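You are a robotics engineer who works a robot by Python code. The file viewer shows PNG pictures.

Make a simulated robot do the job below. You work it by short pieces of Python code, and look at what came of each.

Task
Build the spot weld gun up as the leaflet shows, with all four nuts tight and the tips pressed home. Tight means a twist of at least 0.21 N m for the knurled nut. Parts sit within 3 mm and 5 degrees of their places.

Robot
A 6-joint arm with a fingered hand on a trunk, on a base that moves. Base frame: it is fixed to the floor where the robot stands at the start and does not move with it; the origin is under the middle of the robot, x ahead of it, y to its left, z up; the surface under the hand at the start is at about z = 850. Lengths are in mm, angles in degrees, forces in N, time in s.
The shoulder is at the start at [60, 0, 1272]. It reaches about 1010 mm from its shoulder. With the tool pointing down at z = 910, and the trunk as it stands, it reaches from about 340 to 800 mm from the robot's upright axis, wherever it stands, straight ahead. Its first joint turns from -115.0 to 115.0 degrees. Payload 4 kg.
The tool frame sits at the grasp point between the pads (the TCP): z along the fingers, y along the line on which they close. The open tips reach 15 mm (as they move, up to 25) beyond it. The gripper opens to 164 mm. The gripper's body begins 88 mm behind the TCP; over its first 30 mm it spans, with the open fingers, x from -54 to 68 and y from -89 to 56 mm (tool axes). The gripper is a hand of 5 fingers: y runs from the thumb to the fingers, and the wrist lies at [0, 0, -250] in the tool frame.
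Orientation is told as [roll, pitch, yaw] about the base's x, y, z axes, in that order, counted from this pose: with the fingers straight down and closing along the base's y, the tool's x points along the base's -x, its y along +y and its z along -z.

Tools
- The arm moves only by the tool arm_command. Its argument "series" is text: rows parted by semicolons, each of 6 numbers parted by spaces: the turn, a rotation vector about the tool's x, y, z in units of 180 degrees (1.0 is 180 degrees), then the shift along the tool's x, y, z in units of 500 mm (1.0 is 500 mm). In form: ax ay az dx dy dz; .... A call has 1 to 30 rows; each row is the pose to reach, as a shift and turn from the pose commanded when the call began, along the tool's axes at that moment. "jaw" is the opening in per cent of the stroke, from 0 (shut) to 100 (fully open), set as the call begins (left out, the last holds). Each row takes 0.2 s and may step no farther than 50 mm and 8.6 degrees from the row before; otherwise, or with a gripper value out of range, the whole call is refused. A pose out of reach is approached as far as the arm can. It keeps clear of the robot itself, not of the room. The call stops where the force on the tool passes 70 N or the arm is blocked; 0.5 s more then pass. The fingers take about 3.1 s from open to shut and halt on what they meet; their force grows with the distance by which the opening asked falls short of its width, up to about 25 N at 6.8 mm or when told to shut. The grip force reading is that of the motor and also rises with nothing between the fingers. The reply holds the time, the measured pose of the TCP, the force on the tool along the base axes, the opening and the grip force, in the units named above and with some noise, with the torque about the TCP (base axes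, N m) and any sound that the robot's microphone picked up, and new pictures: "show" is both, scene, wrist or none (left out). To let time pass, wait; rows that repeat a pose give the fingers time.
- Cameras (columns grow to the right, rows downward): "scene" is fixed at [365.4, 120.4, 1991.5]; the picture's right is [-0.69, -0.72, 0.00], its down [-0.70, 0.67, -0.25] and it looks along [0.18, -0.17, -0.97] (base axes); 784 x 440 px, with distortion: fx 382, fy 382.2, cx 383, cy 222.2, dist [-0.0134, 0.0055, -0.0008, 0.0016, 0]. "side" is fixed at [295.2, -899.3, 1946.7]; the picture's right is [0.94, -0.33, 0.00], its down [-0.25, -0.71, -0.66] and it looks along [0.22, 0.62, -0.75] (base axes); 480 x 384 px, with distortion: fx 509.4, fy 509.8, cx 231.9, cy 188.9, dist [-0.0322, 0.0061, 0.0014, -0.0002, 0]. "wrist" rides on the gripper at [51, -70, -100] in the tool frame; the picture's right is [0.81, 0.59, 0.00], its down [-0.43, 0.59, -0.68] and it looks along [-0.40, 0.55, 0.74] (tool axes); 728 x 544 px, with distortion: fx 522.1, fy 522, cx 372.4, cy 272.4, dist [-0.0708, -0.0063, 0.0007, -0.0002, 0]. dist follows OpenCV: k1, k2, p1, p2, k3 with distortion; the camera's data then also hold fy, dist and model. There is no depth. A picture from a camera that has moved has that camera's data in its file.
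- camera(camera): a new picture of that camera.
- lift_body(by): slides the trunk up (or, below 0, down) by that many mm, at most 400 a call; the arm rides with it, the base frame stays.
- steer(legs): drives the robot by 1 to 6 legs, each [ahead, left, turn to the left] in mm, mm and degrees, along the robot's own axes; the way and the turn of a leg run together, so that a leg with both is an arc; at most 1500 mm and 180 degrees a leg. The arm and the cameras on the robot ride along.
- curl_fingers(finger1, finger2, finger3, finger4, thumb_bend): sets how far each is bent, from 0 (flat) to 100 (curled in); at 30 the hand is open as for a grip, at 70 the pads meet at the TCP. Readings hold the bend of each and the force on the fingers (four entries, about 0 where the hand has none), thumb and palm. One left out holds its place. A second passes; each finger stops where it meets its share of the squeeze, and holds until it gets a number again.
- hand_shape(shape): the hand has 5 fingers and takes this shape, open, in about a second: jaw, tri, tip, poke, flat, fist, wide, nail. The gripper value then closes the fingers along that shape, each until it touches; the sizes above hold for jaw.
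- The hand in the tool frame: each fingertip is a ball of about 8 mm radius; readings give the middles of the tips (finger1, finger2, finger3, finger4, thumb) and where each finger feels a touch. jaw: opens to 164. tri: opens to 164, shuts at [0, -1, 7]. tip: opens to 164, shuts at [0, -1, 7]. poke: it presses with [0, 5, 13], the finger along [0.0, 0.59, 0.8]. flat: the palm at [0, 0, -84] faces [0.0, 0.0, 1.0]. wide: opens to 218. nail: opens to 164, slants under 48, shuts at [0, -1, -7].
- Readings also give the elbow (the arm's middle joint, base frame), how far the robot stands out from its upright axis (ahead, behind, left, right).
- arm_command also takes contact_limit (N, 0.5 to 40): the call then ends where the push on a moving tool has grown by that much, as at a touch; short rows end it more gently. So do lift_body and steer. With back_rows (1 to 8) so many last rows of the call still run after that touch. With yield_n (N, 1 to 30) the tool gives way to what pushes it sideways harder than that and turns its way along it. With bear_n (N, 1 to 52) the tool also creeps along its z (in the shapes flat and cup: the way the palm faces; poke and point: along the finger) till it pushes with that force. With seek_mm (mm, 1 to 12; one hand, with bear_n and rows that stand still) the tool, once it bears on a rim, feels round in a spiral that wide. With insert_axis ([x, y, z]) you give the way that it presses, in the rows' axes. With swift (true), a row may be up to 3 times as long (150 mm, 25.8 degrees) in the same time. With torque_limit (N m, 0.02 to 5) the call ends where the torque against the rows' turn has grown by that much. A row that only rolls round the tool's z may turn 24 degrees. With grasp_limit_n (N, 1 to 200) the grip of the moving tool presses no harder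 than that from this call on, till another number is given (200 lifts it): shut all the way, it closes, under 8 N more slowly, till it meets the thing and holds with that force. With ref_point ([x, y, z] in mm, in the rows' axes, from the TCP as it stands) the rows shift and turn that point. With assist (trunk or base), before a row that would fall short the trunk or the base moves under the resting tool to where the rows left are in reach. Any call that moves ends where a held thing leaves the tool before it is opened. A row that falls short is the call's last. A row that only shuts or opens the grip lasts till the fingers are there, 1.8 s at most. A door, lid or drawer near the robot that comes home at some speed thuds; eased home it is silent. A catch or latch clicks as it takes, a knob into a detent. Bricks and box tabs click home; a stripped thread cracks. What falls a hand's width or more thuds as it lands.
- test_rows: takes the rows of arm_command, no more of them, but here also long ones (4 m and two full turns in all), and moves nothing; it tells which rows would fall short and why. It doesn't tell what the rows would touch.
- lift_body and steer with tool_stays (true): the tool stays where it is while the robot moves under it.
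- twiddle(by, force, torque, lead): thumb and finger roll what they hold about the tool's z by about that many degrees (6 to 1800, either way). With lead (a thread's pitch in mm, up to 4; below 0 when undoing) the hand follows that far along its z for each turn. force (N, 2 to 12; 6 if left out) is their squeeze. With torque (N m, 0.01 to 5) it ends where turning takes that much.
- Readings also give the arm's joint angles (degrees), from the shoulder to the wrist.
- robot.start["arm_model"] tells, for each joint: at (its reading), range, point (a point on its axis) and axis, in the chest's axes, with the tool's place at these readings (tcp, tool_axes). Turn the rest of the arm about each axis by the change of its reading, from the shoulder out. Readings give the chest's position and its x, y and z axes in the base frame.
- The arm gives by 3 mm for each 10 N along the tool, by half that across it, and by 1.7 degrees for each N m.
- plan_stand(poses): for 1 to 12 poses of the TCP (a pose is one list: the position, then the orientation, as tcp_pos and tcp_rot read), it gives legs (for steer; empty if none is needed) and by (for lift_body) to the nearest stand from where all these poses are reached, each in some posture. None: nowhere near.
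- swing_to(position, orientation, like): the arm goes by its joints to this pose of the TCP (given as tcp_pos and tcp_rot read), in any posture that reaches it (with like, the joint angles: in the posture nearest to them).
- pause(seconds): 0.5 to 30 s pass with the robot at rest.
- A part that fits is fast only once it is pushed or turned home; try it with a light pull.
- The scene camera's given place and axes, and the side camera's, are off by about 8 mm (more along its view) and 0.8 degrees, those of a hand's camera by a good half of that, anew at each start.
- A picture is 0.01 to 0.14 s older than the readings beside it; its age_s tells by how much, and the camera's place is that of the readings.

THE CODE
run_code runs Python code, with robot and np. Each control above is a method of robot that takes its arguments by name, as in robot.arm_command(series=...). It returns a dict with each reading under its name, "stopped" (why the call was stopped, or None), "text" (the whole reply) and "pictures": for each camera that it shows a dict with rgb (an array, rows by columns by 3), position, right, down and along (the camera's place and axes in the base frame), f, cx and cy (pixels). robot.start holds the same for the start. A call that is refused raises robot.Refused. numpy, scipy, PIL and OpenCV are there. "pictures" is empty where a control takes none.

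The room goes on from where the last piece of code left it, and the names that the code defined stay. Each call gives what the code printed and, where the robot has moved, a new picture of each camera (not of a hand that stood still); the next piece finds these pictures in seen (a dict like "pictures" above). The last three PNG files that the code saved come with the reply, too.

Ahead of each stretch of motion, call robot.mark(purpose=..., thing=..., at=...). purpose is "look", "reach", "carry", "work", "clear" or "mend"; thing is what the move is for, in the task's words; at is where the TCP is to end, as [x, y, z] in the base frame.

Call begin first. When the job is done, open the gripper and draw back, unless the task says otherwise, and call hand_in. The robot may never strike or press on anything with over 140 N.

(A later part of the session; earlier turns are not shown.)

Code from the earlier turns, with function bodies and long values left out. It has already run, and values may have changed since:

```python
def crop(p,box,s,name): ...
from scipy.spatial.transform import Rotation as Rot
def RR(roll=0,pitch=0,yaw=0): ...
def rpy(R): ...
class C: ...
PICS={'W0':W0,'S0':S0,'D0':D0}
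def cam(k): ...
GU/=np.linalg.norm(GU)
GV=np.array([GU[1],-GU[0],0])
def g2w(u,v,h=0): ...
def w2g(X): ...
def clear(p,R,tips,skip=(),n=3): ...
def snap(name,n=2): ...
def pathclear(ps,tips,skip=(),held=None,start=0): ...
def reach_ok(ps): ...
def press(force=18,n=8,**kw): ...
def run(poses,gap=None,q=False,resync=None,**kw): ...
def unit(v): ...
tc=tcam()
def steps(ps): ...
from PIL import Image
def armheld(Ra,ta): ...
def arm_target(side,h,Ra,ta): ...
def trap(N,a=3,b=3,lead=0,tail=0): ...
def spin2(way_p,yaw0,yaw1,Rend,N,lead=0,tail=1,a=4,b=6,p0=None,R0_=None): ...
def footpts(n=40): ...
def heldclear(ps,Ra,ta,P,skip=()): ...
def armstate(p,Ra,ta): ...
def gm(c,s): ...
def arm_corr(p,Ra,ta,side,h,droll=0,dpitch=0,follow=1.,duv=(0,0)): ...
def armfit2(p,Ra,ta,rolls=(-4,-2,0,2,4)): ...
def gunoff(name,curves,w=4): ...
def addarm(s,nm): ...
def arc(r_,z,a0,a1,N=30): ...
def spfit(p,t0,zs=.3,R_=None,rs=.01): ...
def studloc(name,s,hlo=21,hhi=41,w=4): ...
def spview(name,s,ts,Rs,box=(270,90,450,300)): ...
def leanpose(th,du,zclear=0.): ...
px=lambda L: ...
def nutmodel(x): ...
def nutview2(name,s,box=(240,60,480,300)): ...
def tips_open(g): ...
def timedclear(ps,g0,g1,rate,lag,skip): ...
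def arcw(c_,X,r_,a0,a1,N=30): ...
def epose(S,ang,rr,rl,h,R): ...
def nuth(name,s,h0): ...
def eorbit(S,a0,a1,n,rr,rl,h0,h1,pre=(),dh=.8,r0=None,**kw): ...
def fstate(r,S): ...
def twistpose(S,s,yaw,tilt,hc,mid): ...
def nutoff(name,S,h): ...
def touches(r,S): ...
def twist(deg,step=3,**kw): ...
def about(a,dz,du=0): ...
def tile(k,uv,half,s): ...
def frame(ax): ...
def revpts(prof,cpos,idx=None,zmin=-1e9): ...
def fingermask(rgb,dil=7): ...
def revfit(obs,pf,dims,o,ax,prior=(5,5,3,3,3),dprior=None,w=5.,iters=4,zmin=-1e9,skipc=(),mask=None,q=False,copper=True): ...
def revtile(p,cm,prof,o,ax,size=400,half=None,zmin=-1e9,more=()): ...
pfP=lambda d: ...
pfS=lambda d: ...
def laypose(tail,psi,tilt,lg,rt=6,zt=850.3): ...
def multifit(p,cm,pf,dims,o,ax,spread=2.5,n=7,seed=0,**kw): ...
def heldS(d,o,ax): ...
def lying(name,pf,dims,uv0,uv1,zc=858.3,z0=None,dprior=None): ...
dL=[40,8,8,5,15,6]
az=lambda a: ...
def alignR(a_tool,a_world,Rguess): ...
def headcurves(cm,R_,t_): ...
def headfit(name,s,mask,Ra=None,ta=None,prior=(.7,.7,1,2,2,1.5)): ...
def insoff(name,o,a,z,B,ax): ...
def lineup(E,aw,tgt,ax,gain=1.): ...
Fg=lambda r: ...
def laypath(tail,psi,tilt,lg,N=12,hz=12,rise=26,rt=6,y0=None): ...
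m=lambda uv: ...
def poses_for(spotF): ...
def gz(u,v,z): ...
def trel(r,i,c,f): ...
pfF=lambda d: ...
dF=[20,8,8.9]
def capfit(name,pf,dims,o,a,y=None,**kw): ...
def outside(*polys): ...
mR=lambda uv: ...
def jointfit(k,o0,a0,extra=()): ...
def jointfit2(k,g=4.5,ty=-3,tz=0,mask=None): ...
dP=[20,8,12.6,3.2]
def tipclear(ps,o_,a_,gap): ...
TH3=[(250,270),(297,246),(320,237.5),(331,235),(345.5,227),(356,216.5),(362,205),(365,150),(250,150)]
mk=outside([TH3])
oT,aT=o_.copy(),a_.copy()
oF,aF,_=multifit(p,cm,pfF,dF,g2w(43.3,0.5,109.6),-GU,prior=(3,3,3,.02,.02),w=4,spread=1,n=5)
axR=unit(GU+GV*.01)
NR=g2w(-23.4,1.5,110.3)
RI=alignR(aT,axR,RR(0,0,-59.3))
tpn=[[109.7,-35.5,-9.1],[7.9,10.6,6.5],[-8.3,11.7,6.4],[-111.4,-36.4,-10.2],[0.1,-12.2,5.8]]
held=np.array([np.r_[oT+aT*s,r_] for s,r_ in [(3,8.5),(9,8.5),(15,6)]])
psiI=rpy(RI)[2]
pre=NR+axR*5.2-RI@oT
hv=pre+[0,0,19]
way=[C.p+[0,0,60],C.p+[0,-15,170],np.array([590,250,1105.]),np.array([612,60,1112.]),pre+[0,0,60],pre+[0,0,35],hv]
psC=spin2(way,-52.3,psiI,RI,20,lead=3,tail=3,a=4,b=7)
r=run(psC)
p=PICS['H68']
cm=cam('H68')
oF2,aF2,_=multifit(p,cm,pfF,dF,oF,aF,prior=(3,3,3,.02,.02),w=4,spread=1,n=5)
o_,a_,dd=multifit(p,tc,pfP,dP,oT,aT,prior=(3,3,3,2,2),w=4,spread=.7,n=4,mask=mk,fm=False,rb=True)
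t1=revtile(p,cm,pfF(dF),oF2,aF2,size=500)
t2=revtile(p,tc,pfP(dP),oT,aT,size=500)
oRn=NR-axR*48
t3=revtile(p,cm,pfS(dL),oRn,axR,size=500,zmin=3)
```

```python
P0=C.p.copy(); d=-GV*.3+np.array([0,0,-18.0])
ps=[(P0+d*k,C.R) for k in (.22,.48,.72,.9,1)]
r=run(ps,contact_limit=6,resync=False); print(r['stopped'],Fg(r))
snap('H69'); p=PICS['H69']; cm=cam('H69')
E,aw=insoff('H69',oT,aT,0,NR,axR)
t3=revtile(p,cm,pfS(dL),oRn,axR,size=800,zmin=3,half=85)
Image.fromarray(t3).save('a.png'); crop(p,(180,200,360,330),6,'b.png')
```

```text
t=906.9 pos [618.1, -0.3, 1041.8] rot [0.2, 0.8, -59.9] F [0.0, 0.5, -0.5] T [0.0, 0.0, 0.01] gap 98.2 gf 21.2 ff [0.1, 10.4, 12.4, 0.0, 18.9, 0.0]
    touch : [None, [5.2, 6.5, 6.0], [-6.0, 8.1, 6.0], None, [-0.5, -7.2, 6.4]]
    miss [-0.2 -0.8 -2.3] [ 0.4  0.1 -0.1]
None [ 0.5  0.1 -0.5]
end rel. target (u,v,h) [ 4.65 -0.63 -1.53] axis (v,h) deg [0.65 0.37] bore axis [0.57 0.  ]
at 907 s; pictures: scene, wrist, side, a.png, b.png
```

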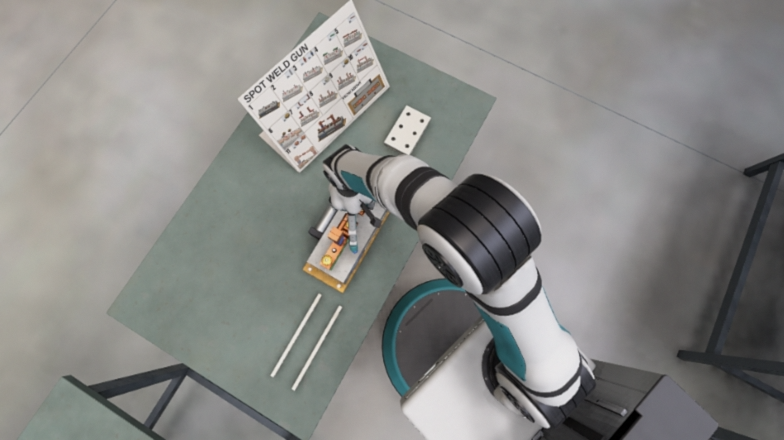

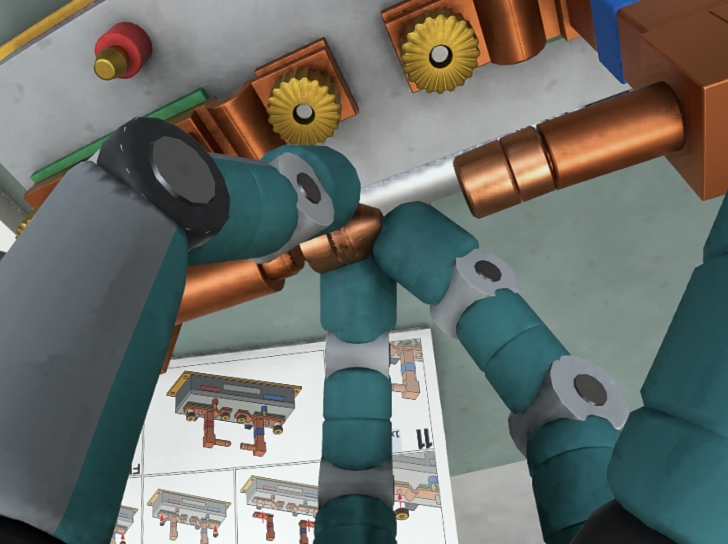

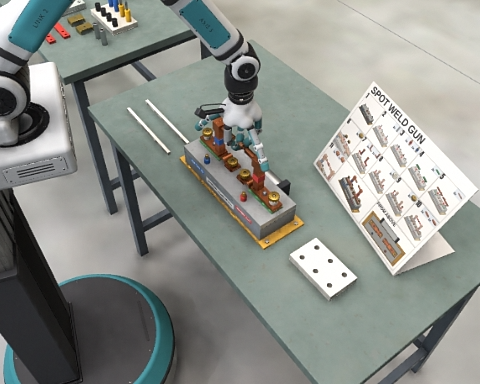

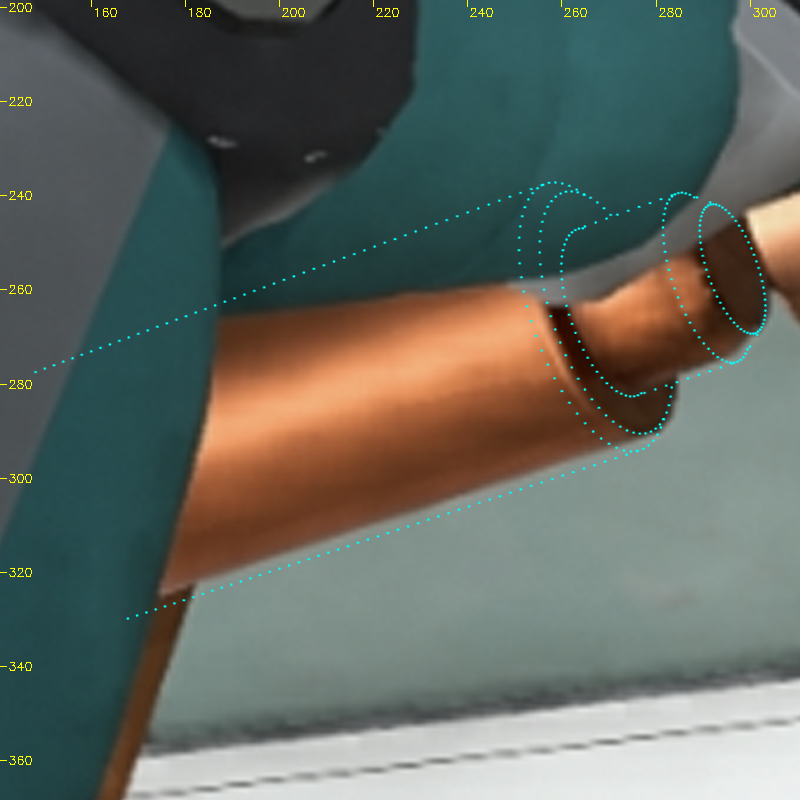

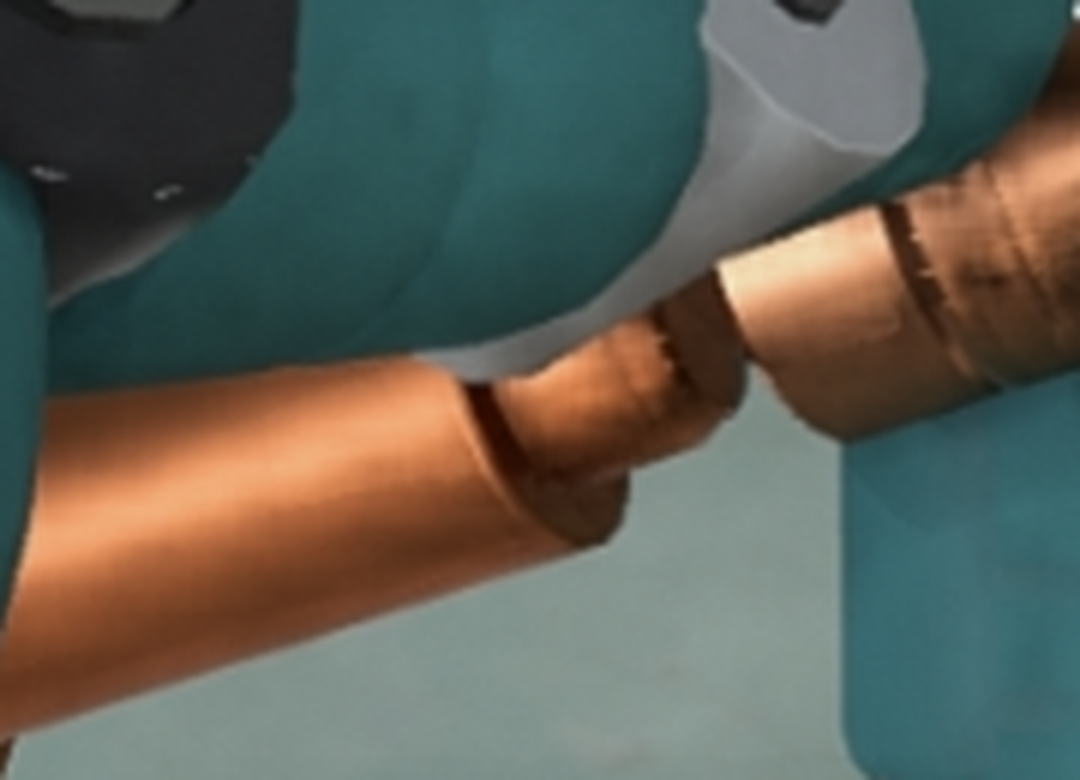

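```python
oF3,aF3,_=multifit(p,cm,pfF,dF,oF2,aF2,prior=(3,3,3,.02,.02),w=4,spread=1,n=5)
print('flat tip mouth',np.round(w2g(oF3),1),'end',np.round(w2g(oF3+aF3*20),1))
TH4=[(100,400),(176,326),(190,268),(250,261),(266,265),(285,255),(298,246),(304,256),(312,272),(330,280),(400,280),(400,100),(100,100)]
mk4=outside(TH4)
for hh in (108.5,110.3):
    o1,a1,_=revfit([(p,cm)],pfS,dL,g2w(-71.4,.6,hh),axR,prior=(2,2,2,.02,.02),w=4,zmin=3,mask=mk4,fm=False,rb=True)
    print('nose',np.round(w2g(o1+a1*48),2),np.degrees([a1@GV,a1[2]]).round(1))
print('mouth',np.round(w2g(E),2))
ray_=unit(E-np.array(cm['position'])); rp=unit(ray_-axR*(ray_@axR)); n_=np.cross(axR,rp); print('ray perp (v,h)',rp@GV,rp[2],'n',n_@GV,n_[2])
dN=(o1+a1*48)-E; print('offset along n',dN@n_,'along ray',dN@rp)
Image.fromarray(revtile(p,cm,pfS(dL),o1,a1,size=800,zmin=3,half=85)).save('a.png')
```

```text
revfit n 226 o [ 606.38   46.13 1030.55] ax [ 0.28 -0.96  0.07] dims [20.   8.   8.9] med 0.6 sd [0.33 0.4  0.13 0.02 0.04]
flat tip mouth [ 42.4   0.9 107.1] end [ 22.5   0.6 108.6]
revfit n 170 o [ 639.73  -62.69 1032.71] ax [-0.28  0.96  0.01] dims [40.  8.  8.  5. 15.  6.] med 0.62 sd [0.19 0.28 0.19 0.02 0.02]
nose [-23.41   1.31 109.76] [0.8 0.6]
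revfit n 169 o [ 639.73  -62.69 1032.73] ax [-0.28  0.96  0.01] dims [40.  8.  8.  5. 15.  6.] med 0.66 sd [0.18 0.29 0.19 0.02 0.02]
nose [-23.41   1.25 109.78] [0.8 0.6]
mouth [-18.75   0.87 108.77]
ray perp (v,h) 0.5722985429567182 -0.8200253808068324 n -0.8199843826126313 -0.5723271571685287
offset along n -0.9228647501106183 along ray -0.5824579301979157
at 907 s; pictures: a.png
```

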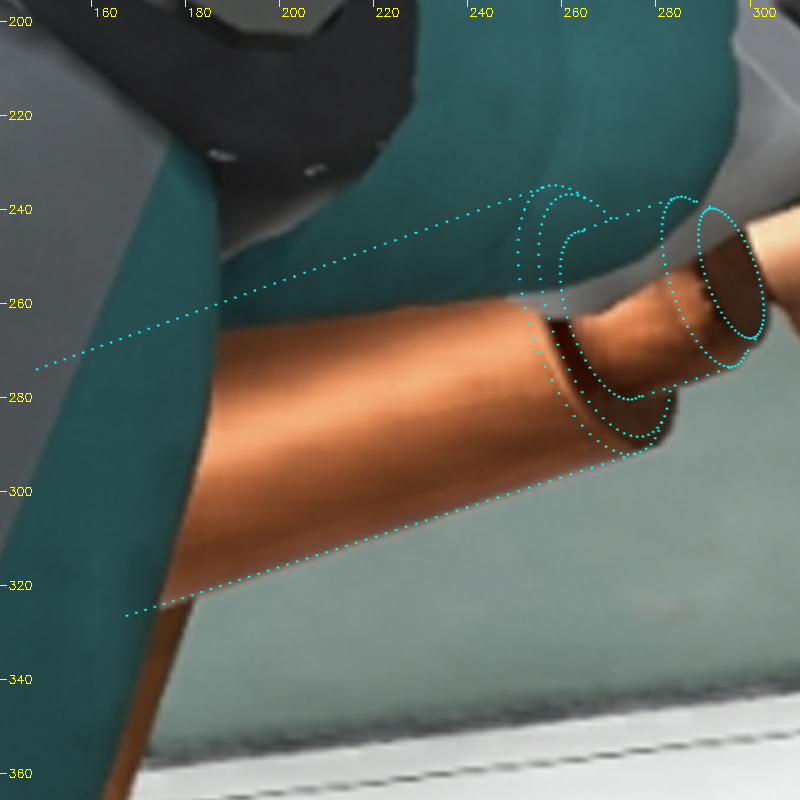

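```python
NR=o1+a1*48
P0=C.p.copy(); c_=GV*.45+np.array([0,0,.95])
ps=[(P0+c_*k-axR*s,C.R) for k,s in [(.7,1.2),(1,3),(1,5),(1,7),(1,9),(1,11),(1,12.5)]]
r=run(ps,contact_limit=5,resync=False); print(r['stopped'],Fg(r),r.get('sound'))
snap('H70'); p=PICS['H70']; cm=cam('H70')
E,aw=insoff('H70',oT,aT,0,NR,axR)
crop(p,(220,180,400,310),6,'b.png')
```

```text
t=908.6 pos [621.2, -5.9, 1044.2] rot [0.3, 0.8, -59.9] F [-0.1, 2.0, -0.5] T [0.03, 0.02, -0.02] gap 98.2 gf 21.1 ff [0.1, 11.7, 12.0, 0.0, 19.0, 0.1]
   STOPPED: stopped in row 6: the force on the tool changed by as much as was asked; the commanded pose now lies on the row's line, as far along as the tool got
    touch : [None, [6.0, 6.3, 6.2], [-6.2, 7.9, 5.6], None, [-1.3, -7.2, 5.8]]
    miss [-1.2  5.4 -0.8] [ 0.4  0.  -0.1]
stopped in row 6: the force on the tool changed by as much as was asked; the commanded pose now lies on the row's line, as far along as the tool got [ 1.9  0.5 -0.5] None
end rel. target (u,v,h) [-1.61  0.94  1.39] axis (v,h) deg [0.65 0.39] bore axis [0.57 0.  ]
at 909 s; pictures: scene, wrist, side, b.png
```

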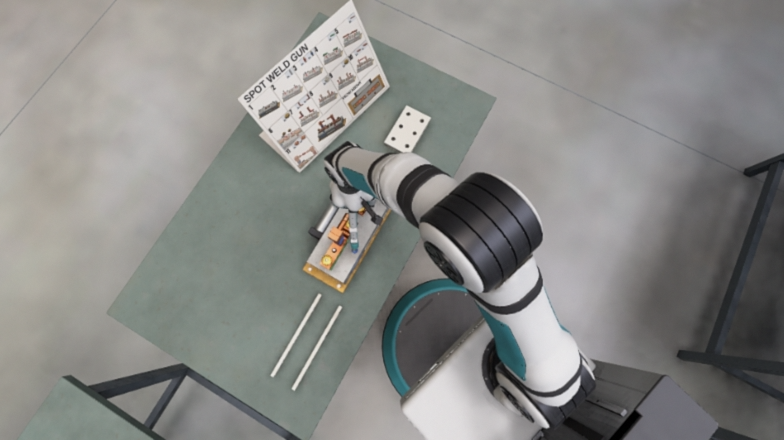

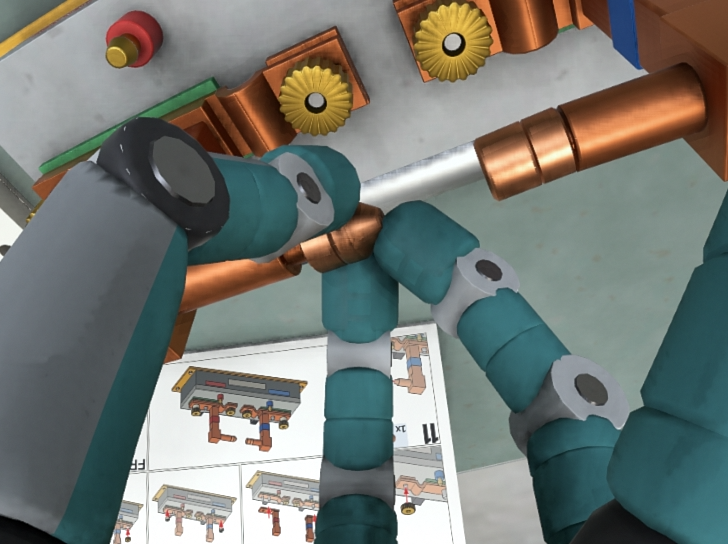

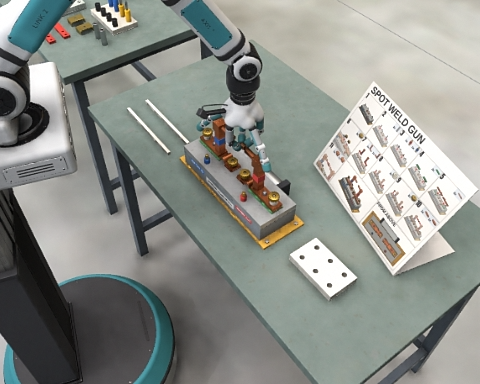

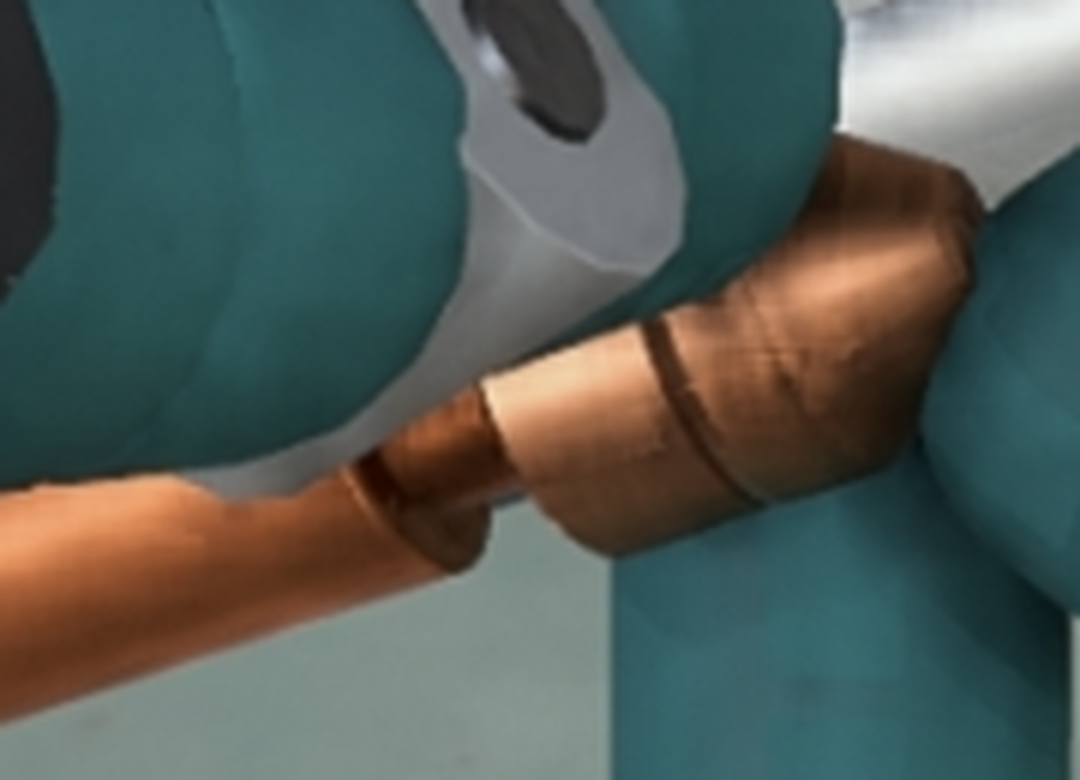

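```python
TH5=[(100,400),(178,314),(190,262),(252,261),(268,265),(280,257),(299,245),(305,259),(314,272),(330,280),(400,280),(400,100),(100,100)]
mk5=outside(TH5)
o1,a1,_=revfit([(p,cm)],pfS,dL,NR-axR*48,axR,prior=(2,2,2,.02,.02),w=4,zmin=3,mask=lambda uv:mk5(uv),fm=False,rb=True)
print('nose',np.round(w2g(o1+a1*48),2),np.degrees([a1@GV,a1[2]]).round(1))
mk6=outside(TH3,[(270,230),(297,243),(303,258),(308,266),(300,290),(270,290)])
o_,a_,dd=revfit([(p,tc)],pfP,dP,oT,aT,prior=(1,1,.5,2,2),w=4,mask=mk,fm=False,rb=True); print(az(a_))
E,aw=insoff('H70',o_,a_,0,o1+a1*48,axR)
dN=(o1+a1*48)-E; print('offset along n',dN@n_,'along ray',dN@rp)
Image.fromarray(np.hstack([revtile(p,cm,pfS(dL),o1,a1,size=700,zmin=3,half=85),revtile(p,tc,pfP(dP),o_,a_,size=700)])).save('a.png')
```

```text
revfit n 104 o [ 639.89  -62.64 1032.92] ax [-0.28  0.96 -0.01] dims [40.  8.  8.  5. 15.  6.] med 0.27 sd [0.21 0.28 0.18 0.02 0.02]
nose [-23.42   1.69 108.79] [ 1.1 -0.8]
revfit n 76 o [-13.75  -0.01  10.12] ax [ 0.98  0.2  -0.02] dims [20.   8.  12.6  3.2] med 0.37 sd [0.83 0.91 0.69 0.55 0.2 ]
11.772517753832497
end rel. target (u,v,h) [-1.51  1.08  1.62] axis (v,h) deg [-1.12  2.02] bore axis [0.57 0.  ]
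offset along n 1.8262721159598077 along ray 0.7023348612912526
at 909 s; pictures: a.png
```

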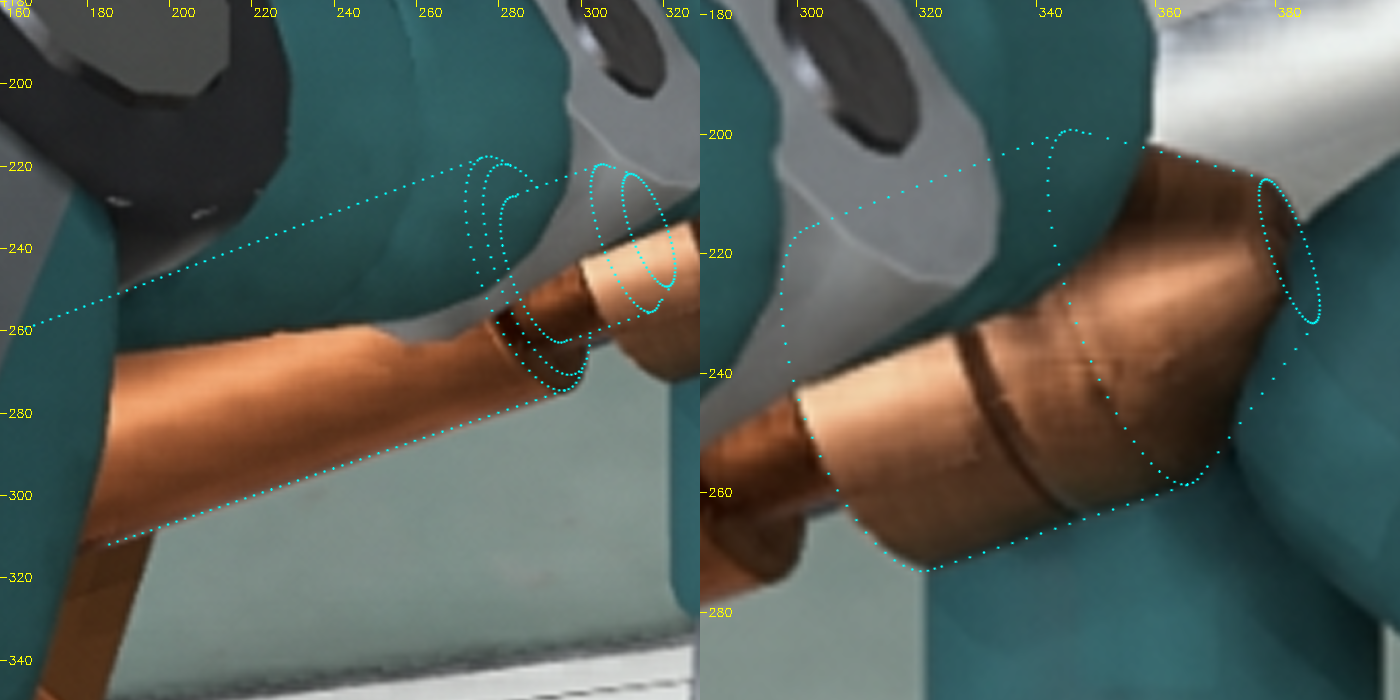

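```python
C.p=np.array(r['tcp_pos'],float)
P0=C.p.copy(); c_=-GV*.9+np.array([0,0,-1.2])
ps=[(P0+c_*k-axR*s,C.R) for k,s in [(.8,-.2),(1,.3),(1,1.5),(1,3),(1,4.5),(1,6)]]
r=run(ps,contact_limit=5,resync=False); print(r['stopped'],Fg(r),r.get('sound'))
snap('H71'); p=PICS['H71']; cm=cam('H71')
E,aw=insoff('H71',o_,a_,0,o1+a1*48,axR)
crop(p,(220,180,400,310),6,'b.png')
```

```text
t=910.5 pos [620.8, -7.9, 1042.9] rot [0.3, 0.8, -59.9] F [-1.2, 3.0, -0.3] T [0.01, 0.04, -0.03] gap 98.2 gf 20.9 ff [0.0, 11.2, 12.4, 0.0, 18.7, 0.0]
   STOPPED: stopped in row 6: the force on the tool changed by as much as was asked; the commanded pose now lies on the row's line, as far along as the tool got
    touch : [None, [5.3, 4.9, 5.7], [-4.9, 8.4, 5.9], None, [-0.5, -6.9, 6.0]]
    miss [-1.3  4.  -0.1] [ 0.4  0.  -0.1]
stopped in row 6: the force on the tool changed by as much as was asked; the commanded pose now lies on the row's line, as far along as the tool got [ 3.2 -0.3 -0.3] None
end rel. target (u,v,h) [-3.3   0.11  0.32] axis (v,h) deg [-1.12  2.02] bore axis [0.57 0.  ]
at 910 s; pictures: scene, wrist, side, b.png
```

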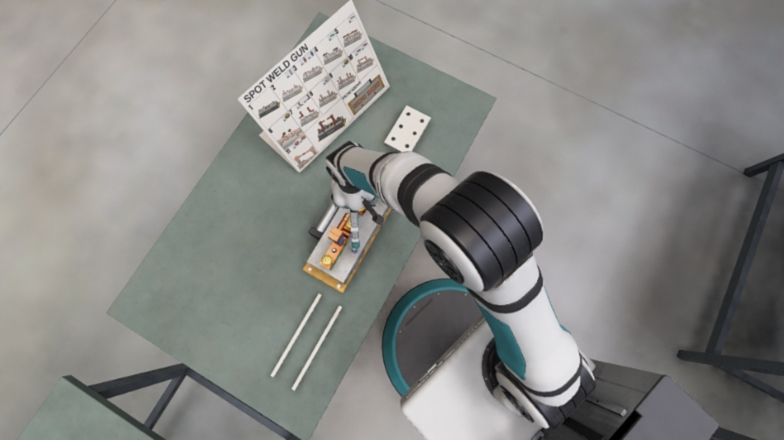

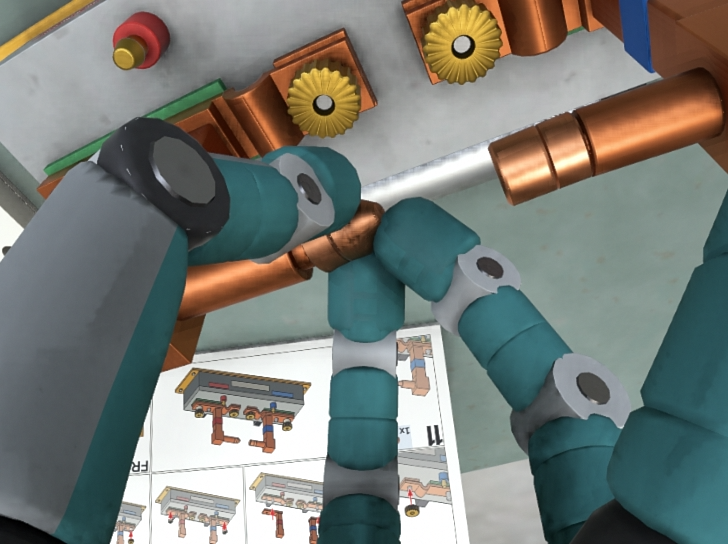

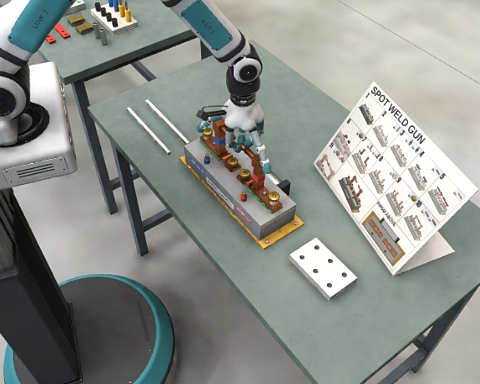

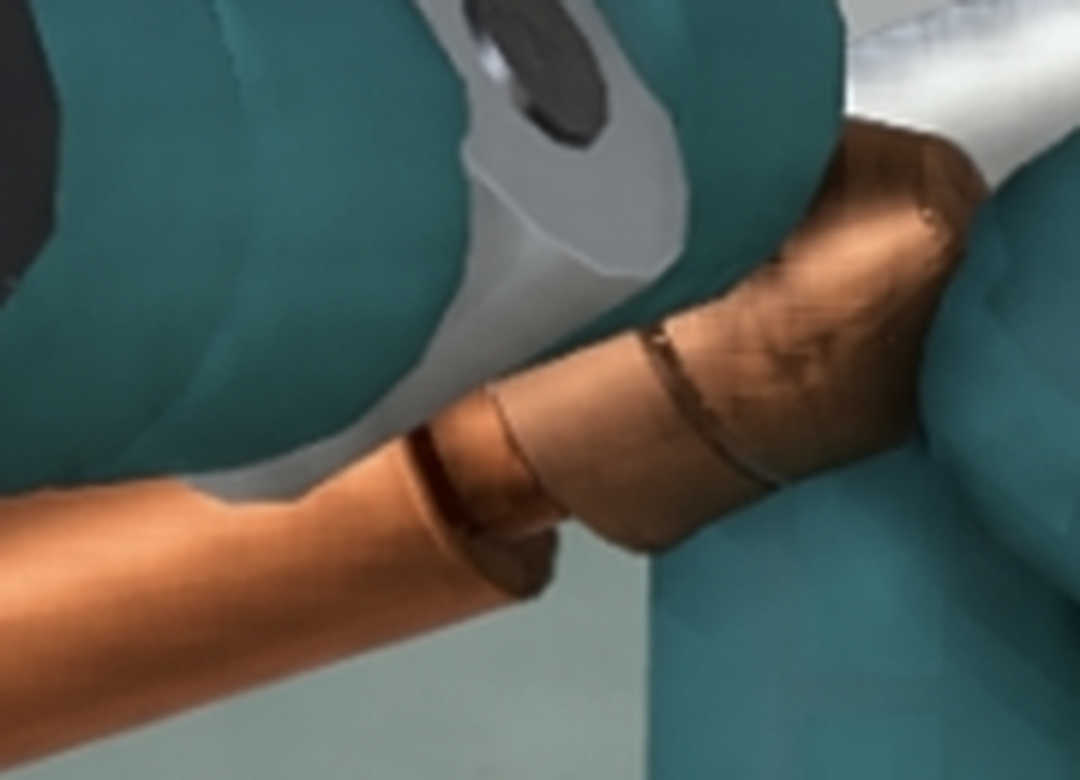

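```python
TH7=[(250,270),(297,246),(320,238),(331,235),(346,227),(357,216.5),(363,203),(365,150),(250,150)]
F2m=[(385,210),(378,226),(371,245),(371,258),(420,258),(420,200)]
mk7=outside(TH7,F2m)
o7,a7,dd=multifit(p,tc,pfP,dP,oT,unit(np.array([.99,.12,0])),prior=(1.5,1.5,1,2,2),w=4,spread=.6,n=6,mask=mk7,fm=False,rb=True); print(az(a7))
TH8=[(100,400),(178,320),(190,264),(252,261),(268,265),(290,253),(302,245),(309,259),(318,271),(330,280),(400,280),(400,100),(100,100)]
o1,a1,_=revfit([(p,cm)],pfS,dL,NR-axR*48,axR,prior=(2,2,2,.02,.02),w=4,zmin=3,mask=outside(TH8),fm=False,rb=True)
print('nose',np.round(w2g(o1+a1*48),2),np.degrees([a1@GV,a1[2]]).round(1))
E,aw=insoff('H71',o7,a7,0,o1+a1*48,axR)
print(r['fingertips'])
Image.fromarray(np.hstack([revtile(p,cm,pfS(dL),o1,a1,size=700,zmin=3,half=85),revtile(p,tc,pfP(dP),o7,a7,size=700)])).save('a.png')
```

```text
revfit n 68 o [-13.85   2.29  12.51] ax [ 0.99  0.03 -0.1 ] dims [20.   8.  12.6  3.2] med 0.24 sd [0.68 0.93 0.44 0.36 0.3 ]
1.7821592880126156
revfit n 114 o [ 639.89  -62.64 1033.64] ax [-0.26  0.96 -0.02] dims [40.  8.  8.  5. 15.  6.] med 0.61 sd [0.24 0.33 0.21 0.02 0.02]
nose [-23.44   2.44 109.17] [ 2.  -1.2]
end rel. target (u,v,h) [-2.83  1.64 -2.44] axis (v,h) deg [-11.     6.25] bore axis [0.57 0.  ]
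[[109.7, -34.7, -9.1], [8.8, 9.5, 5.3], [-4.7, 13.0, 5.2], [-111.4, -36.4, -10.2], [0.6, -11.1, 5.4]]
at 910 s; pictures: a.png
```

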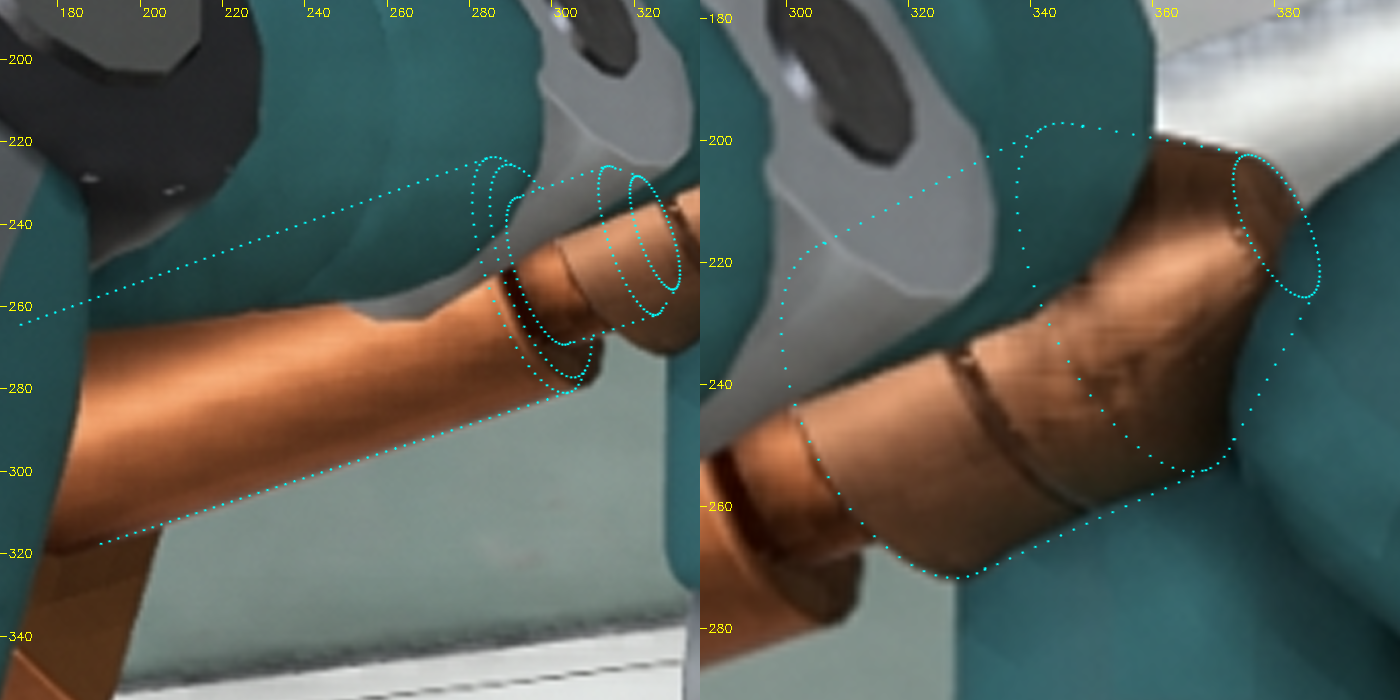

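```python
C.p=np.array(r['tcp_pos'],float)
Rm=RR(*r['tcp_rot'])
# mouth on the nose axis (depth along the line of sight taken from the nose)
NR=g2w(-23.2,1.8,109.4)
Em=NR-axR*3.6; print('mouth in tool',Rm.T@(Em-C.p))
aw_=unit(GU+GV*np.tan(np.radians(-10.5))+np.array([0,0,np.tan(np.radians(5.))]))
pN,RN=lineup(Em,aw_,Em,axR); print(pN-C.p,rpy(RN))
tpn=[[109.7,-35.5,-9.1],[8.8,9.5,5.3],[-4.7,13.0,5.2],[-111.4,-36.4,-10.2],[0.6,-11.1,5.4]]
print(clear(pN,RN,tpn,('shR',),5)); print(clear(pN-axR*7,RN,tpn,('shR',),5))
D=Rot.from_matrix(RN@C.R.T).as_rotvec()
psL=[(Em+Rot.from_rotvec(D*k).as_matrix()@(C.p-Em),Rot.from_rotvec(D*k).as_matrix()@C.R) for k in (.2,.5,.8,1)]
print(steps(psL)); reach_ok(psL)
```

```text
mouth in tool [-13.82  -0.07   9.82]
[ 2.24  1.89 -1.2 ] [ -0.58  -4.45 -70.86]
[(11.4, 'capL', 'f2.2'), (12.9, 'Lhead', 'f1.2'), (20.8, 'shLm', 'f2.1'), (21.9, 'Rhead', 'f4.2'), (26.3, 'Lcol', 'f1.2')]
[(13.0, 'Lhead', 'f1.2'), (16.7, 'capL', 'f2.1'), (24.5, 'shLm', 'f1.2'), (26.3, 'Lcol', 'f1.2'), (26.5, 'Rhead', 'f4.2')]
(np.float64(1.0), np.float64(3.6))
at 910 s; pictures: scene, wrist, side
```

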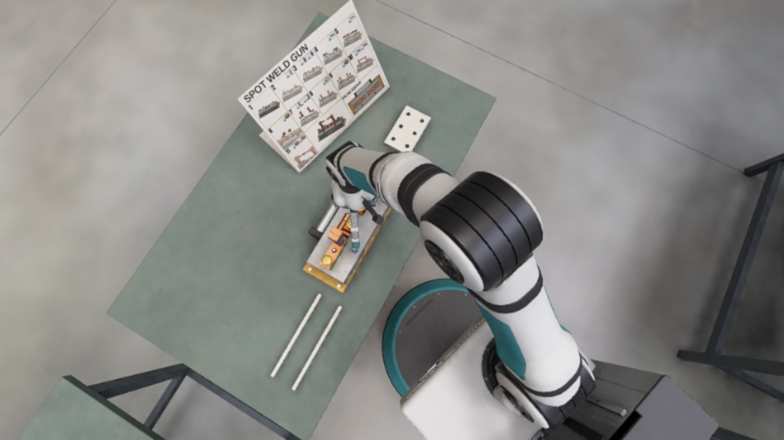

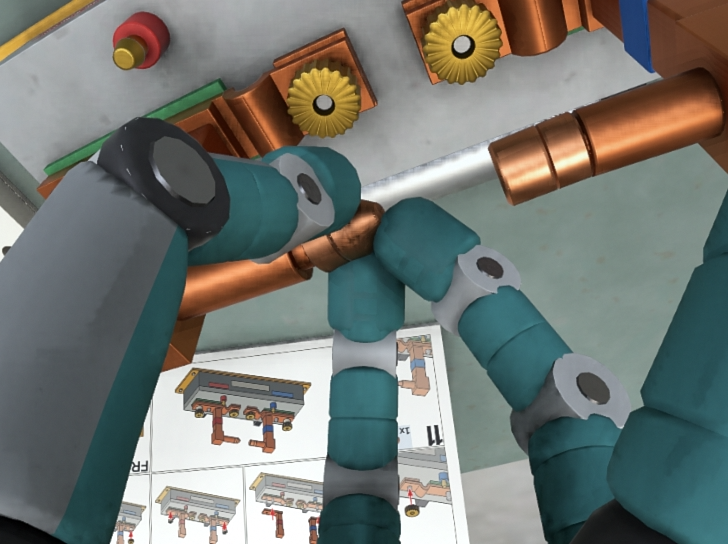

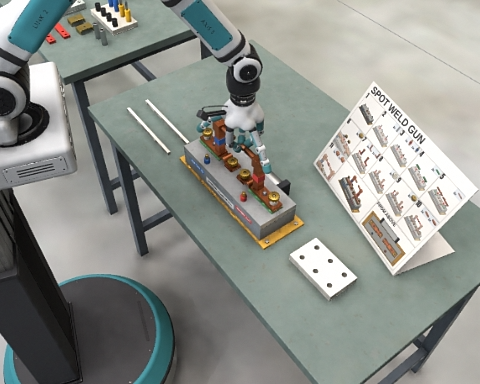

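```python
robot.mark(purpose="work",thing="pointed tip",at=[float(x) for x in pN-axR*6])
r=run(psL,resync=False); print(r['stopped'],Fg(r),r.get('sound'),r['fingertips'])
snap('H72'); p=PICS['H72']; cm=cam('H72')
o7,a7,dd=multifit(p,tc,pfP,dP,np.array([-13.5,.5,10.5]),a7,prior=(1.5,1.5,1,2,2),w=4,spread=.6,n=6,mask=mk7,fm=False,rb=True); print(az(a7))
E,aw=insoff('H72',o7,a7,0,NR,axR)
crop(p,(220,180,400,310),6,'b.png'); Image.fromarray(revtile(p,tc,pfP(dP),o7,a7,size=600)).save('a.png')
```

```text
t=911.7 pos [622.9, -5.8, 1042.1] rot [-0.5, -4.3, -70.6] F [-1.4, 3.0, -0.9] T [0.06, -0.01, 0.02] gap 98.2 gf 21.1 ff [0.0, 11.3, 12.0, 0.0, 18.7, 0.0]
    touch : [None, [5.0, 4.4, 6.7], [-4.6, 7.9, 5.3], None, [-0.3, -7.4, 5.9]]
    miss [-0.1  0.2  0.4] [ 0.2 -0.   0.3]
None [ 3.3 -0.5 -0.9] None [[109.7, -34.7, -9.1], [7.6, 9.4, 6.3], [-4.7, 13.0, 5.2], [-111.4, -36.4, -10.2], [0.6, -11.1, 5.4]]
revfit n 71 o [-14.3    2.31  13.04] ax [ 1.    0.06 -0.07] dims [20.   8.  12.6  3.2] med 0.26 sd [0.64 0.91 0.45 0.36 0.27]
3.349855140569349
end rel. target (u,v,h) [-4.02  2.33 -2.74] axis (v,h) deg [ 1.18 -0.43] bore axis [0.57 0.  ]
at 912 s; pictures: scene, wrist, side, b.png, a.png
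```

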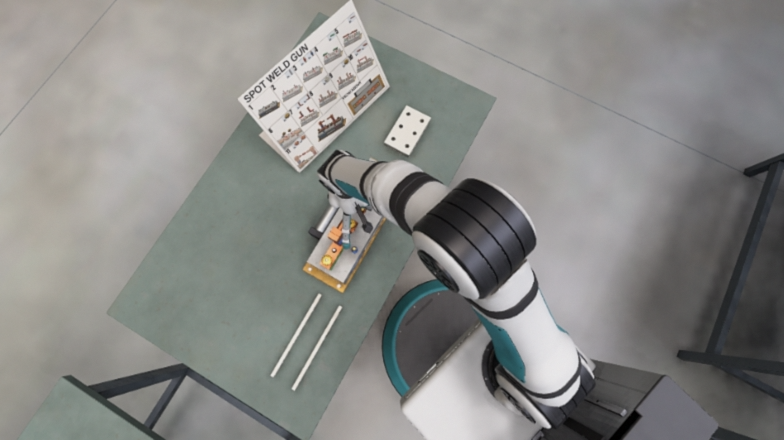

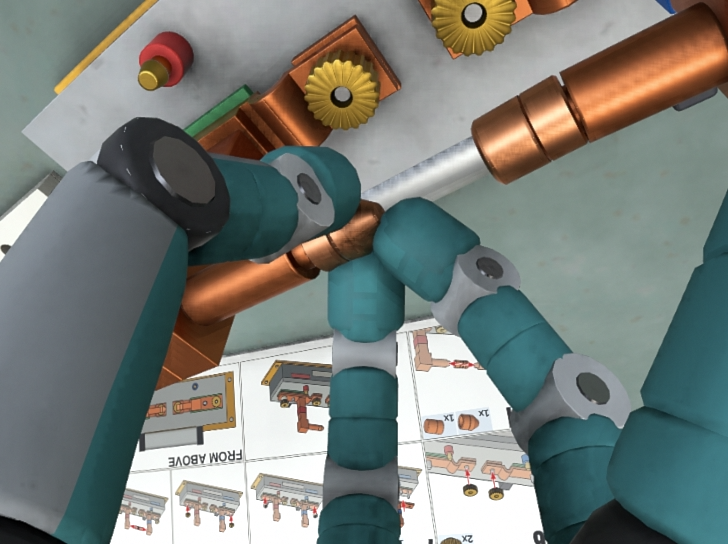

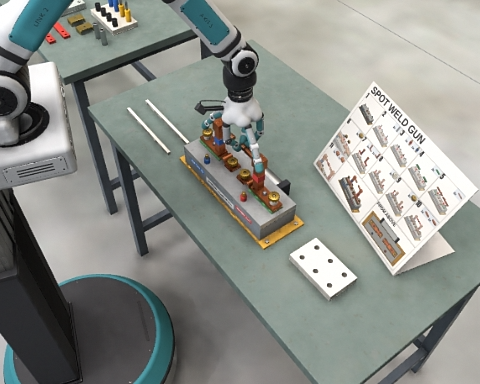

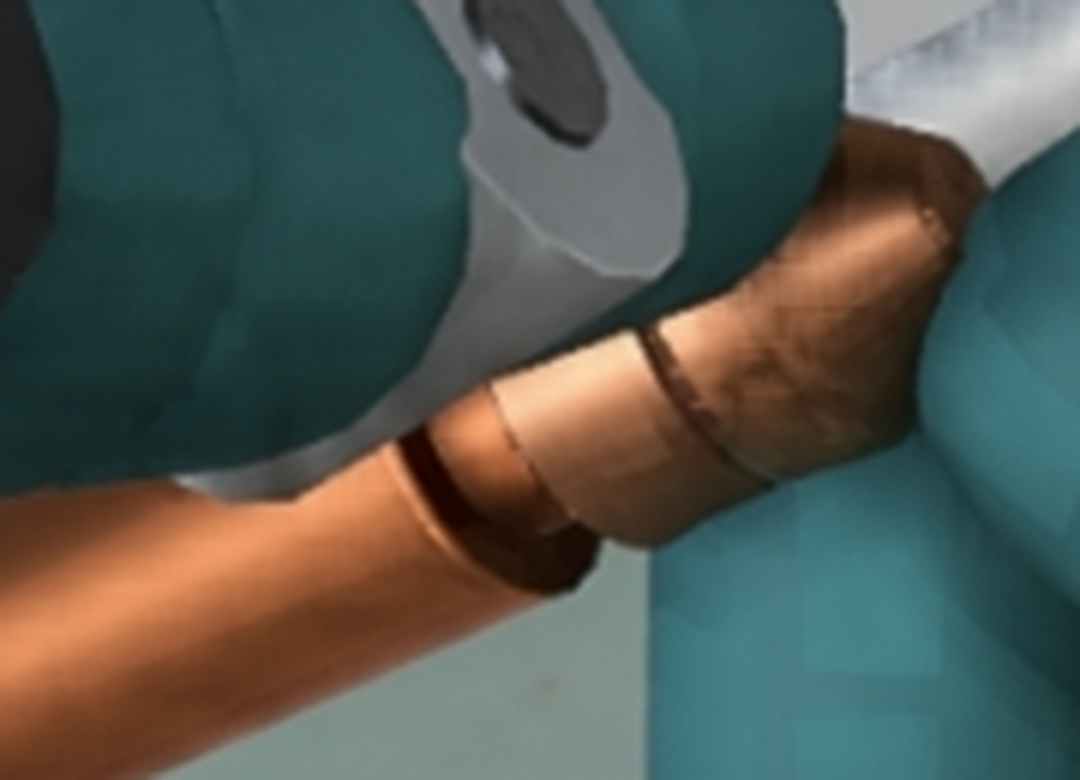

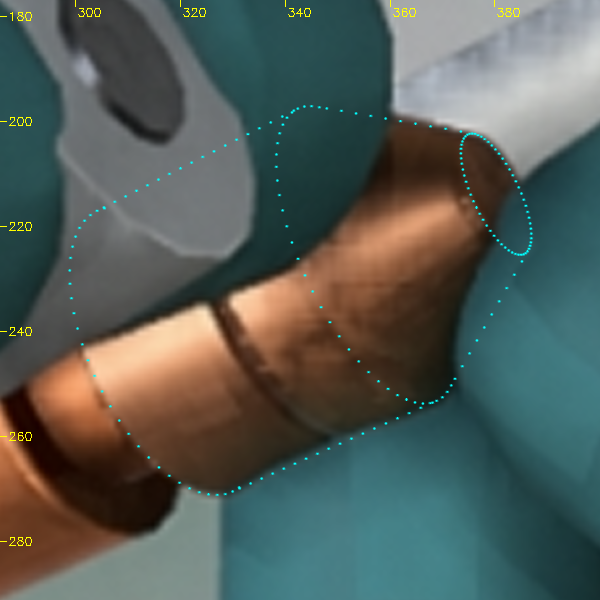

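```python
def tipstate(nm):
    global o7,a7
    snap(nm); p=PICS[nm]
    o7,a7,dd=multifit(p,tc,pfP,dP,np.array([-13.5,.5,10.5]),a7,prior=(1.5,1.5,1,2,2),w=4,spread=.6,n=6,mask=mk7,fm=False,rb=True); print(az(a7))
    E,aw=insoff(nm,o7,a7,0,NR,axR)
    crop(p,(220,180,400,310),6,'b.png'); Image.fromarray(revtile(p,tc,pfP(dP),o7,a7,size=600)).save('a.png'); return E,aw
r=press(9,n=4,insert_axis=[float(x) for x in C.R.T@(-axR)]); print(r['stopped'],Fg(r),r.get('sound'),r['fingertips'],w2g(np.array(r['tcp_pos'])))
E,aw=tipstate('H73')
```

```text
t=912.6 pos [622.2, -7.9, 1043.4] rot [-0.5, -4.2, -71.0] F [-0.7, 6.1, -0.8] T [0.07, 0.04, 0.04] gap 98.2 gf 21.5 ff [0.0, 13.1, 11.7, 0.0, 18.7, 0.0]
    mean force : [0.0, 5.09, -0.44]
    touch : [None, [5.9, 4.6, 5.5], [-3.7, 7.6, 5.2], None, [-0.1, -6.8, 5.9]]
    miss [-0.8 -1.9  1.7] [ 0.3  0.  -0.1]
None [ 6.   1.1 -0.8] None [[109.7, -34.7, -9.1], [8.6, 8.3, 4.2], [-4.7, 13.0, 5.2], [-111.4, -36.4, -10.2], [0.6, -11.1, 5.4]] [-13.87   0.06 119.92]
revfit n 68 o [-13.5    2.32  12.59] ax [ 1.    0.03 -0.07] dims [20.   8.  12.6  3.2] med 0.26 sd [0.63 0.91 0.44 0.34 0.28]
1.7777298775287527
end rel. target (u,v,h) [-4.98  0.92 -1.07] axis (v,h) deg [ 0.01 -0.09] bore axis [0.57 0.  ]
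at 913 s; pictures: scene, wrist, side, b.png, a.png
```

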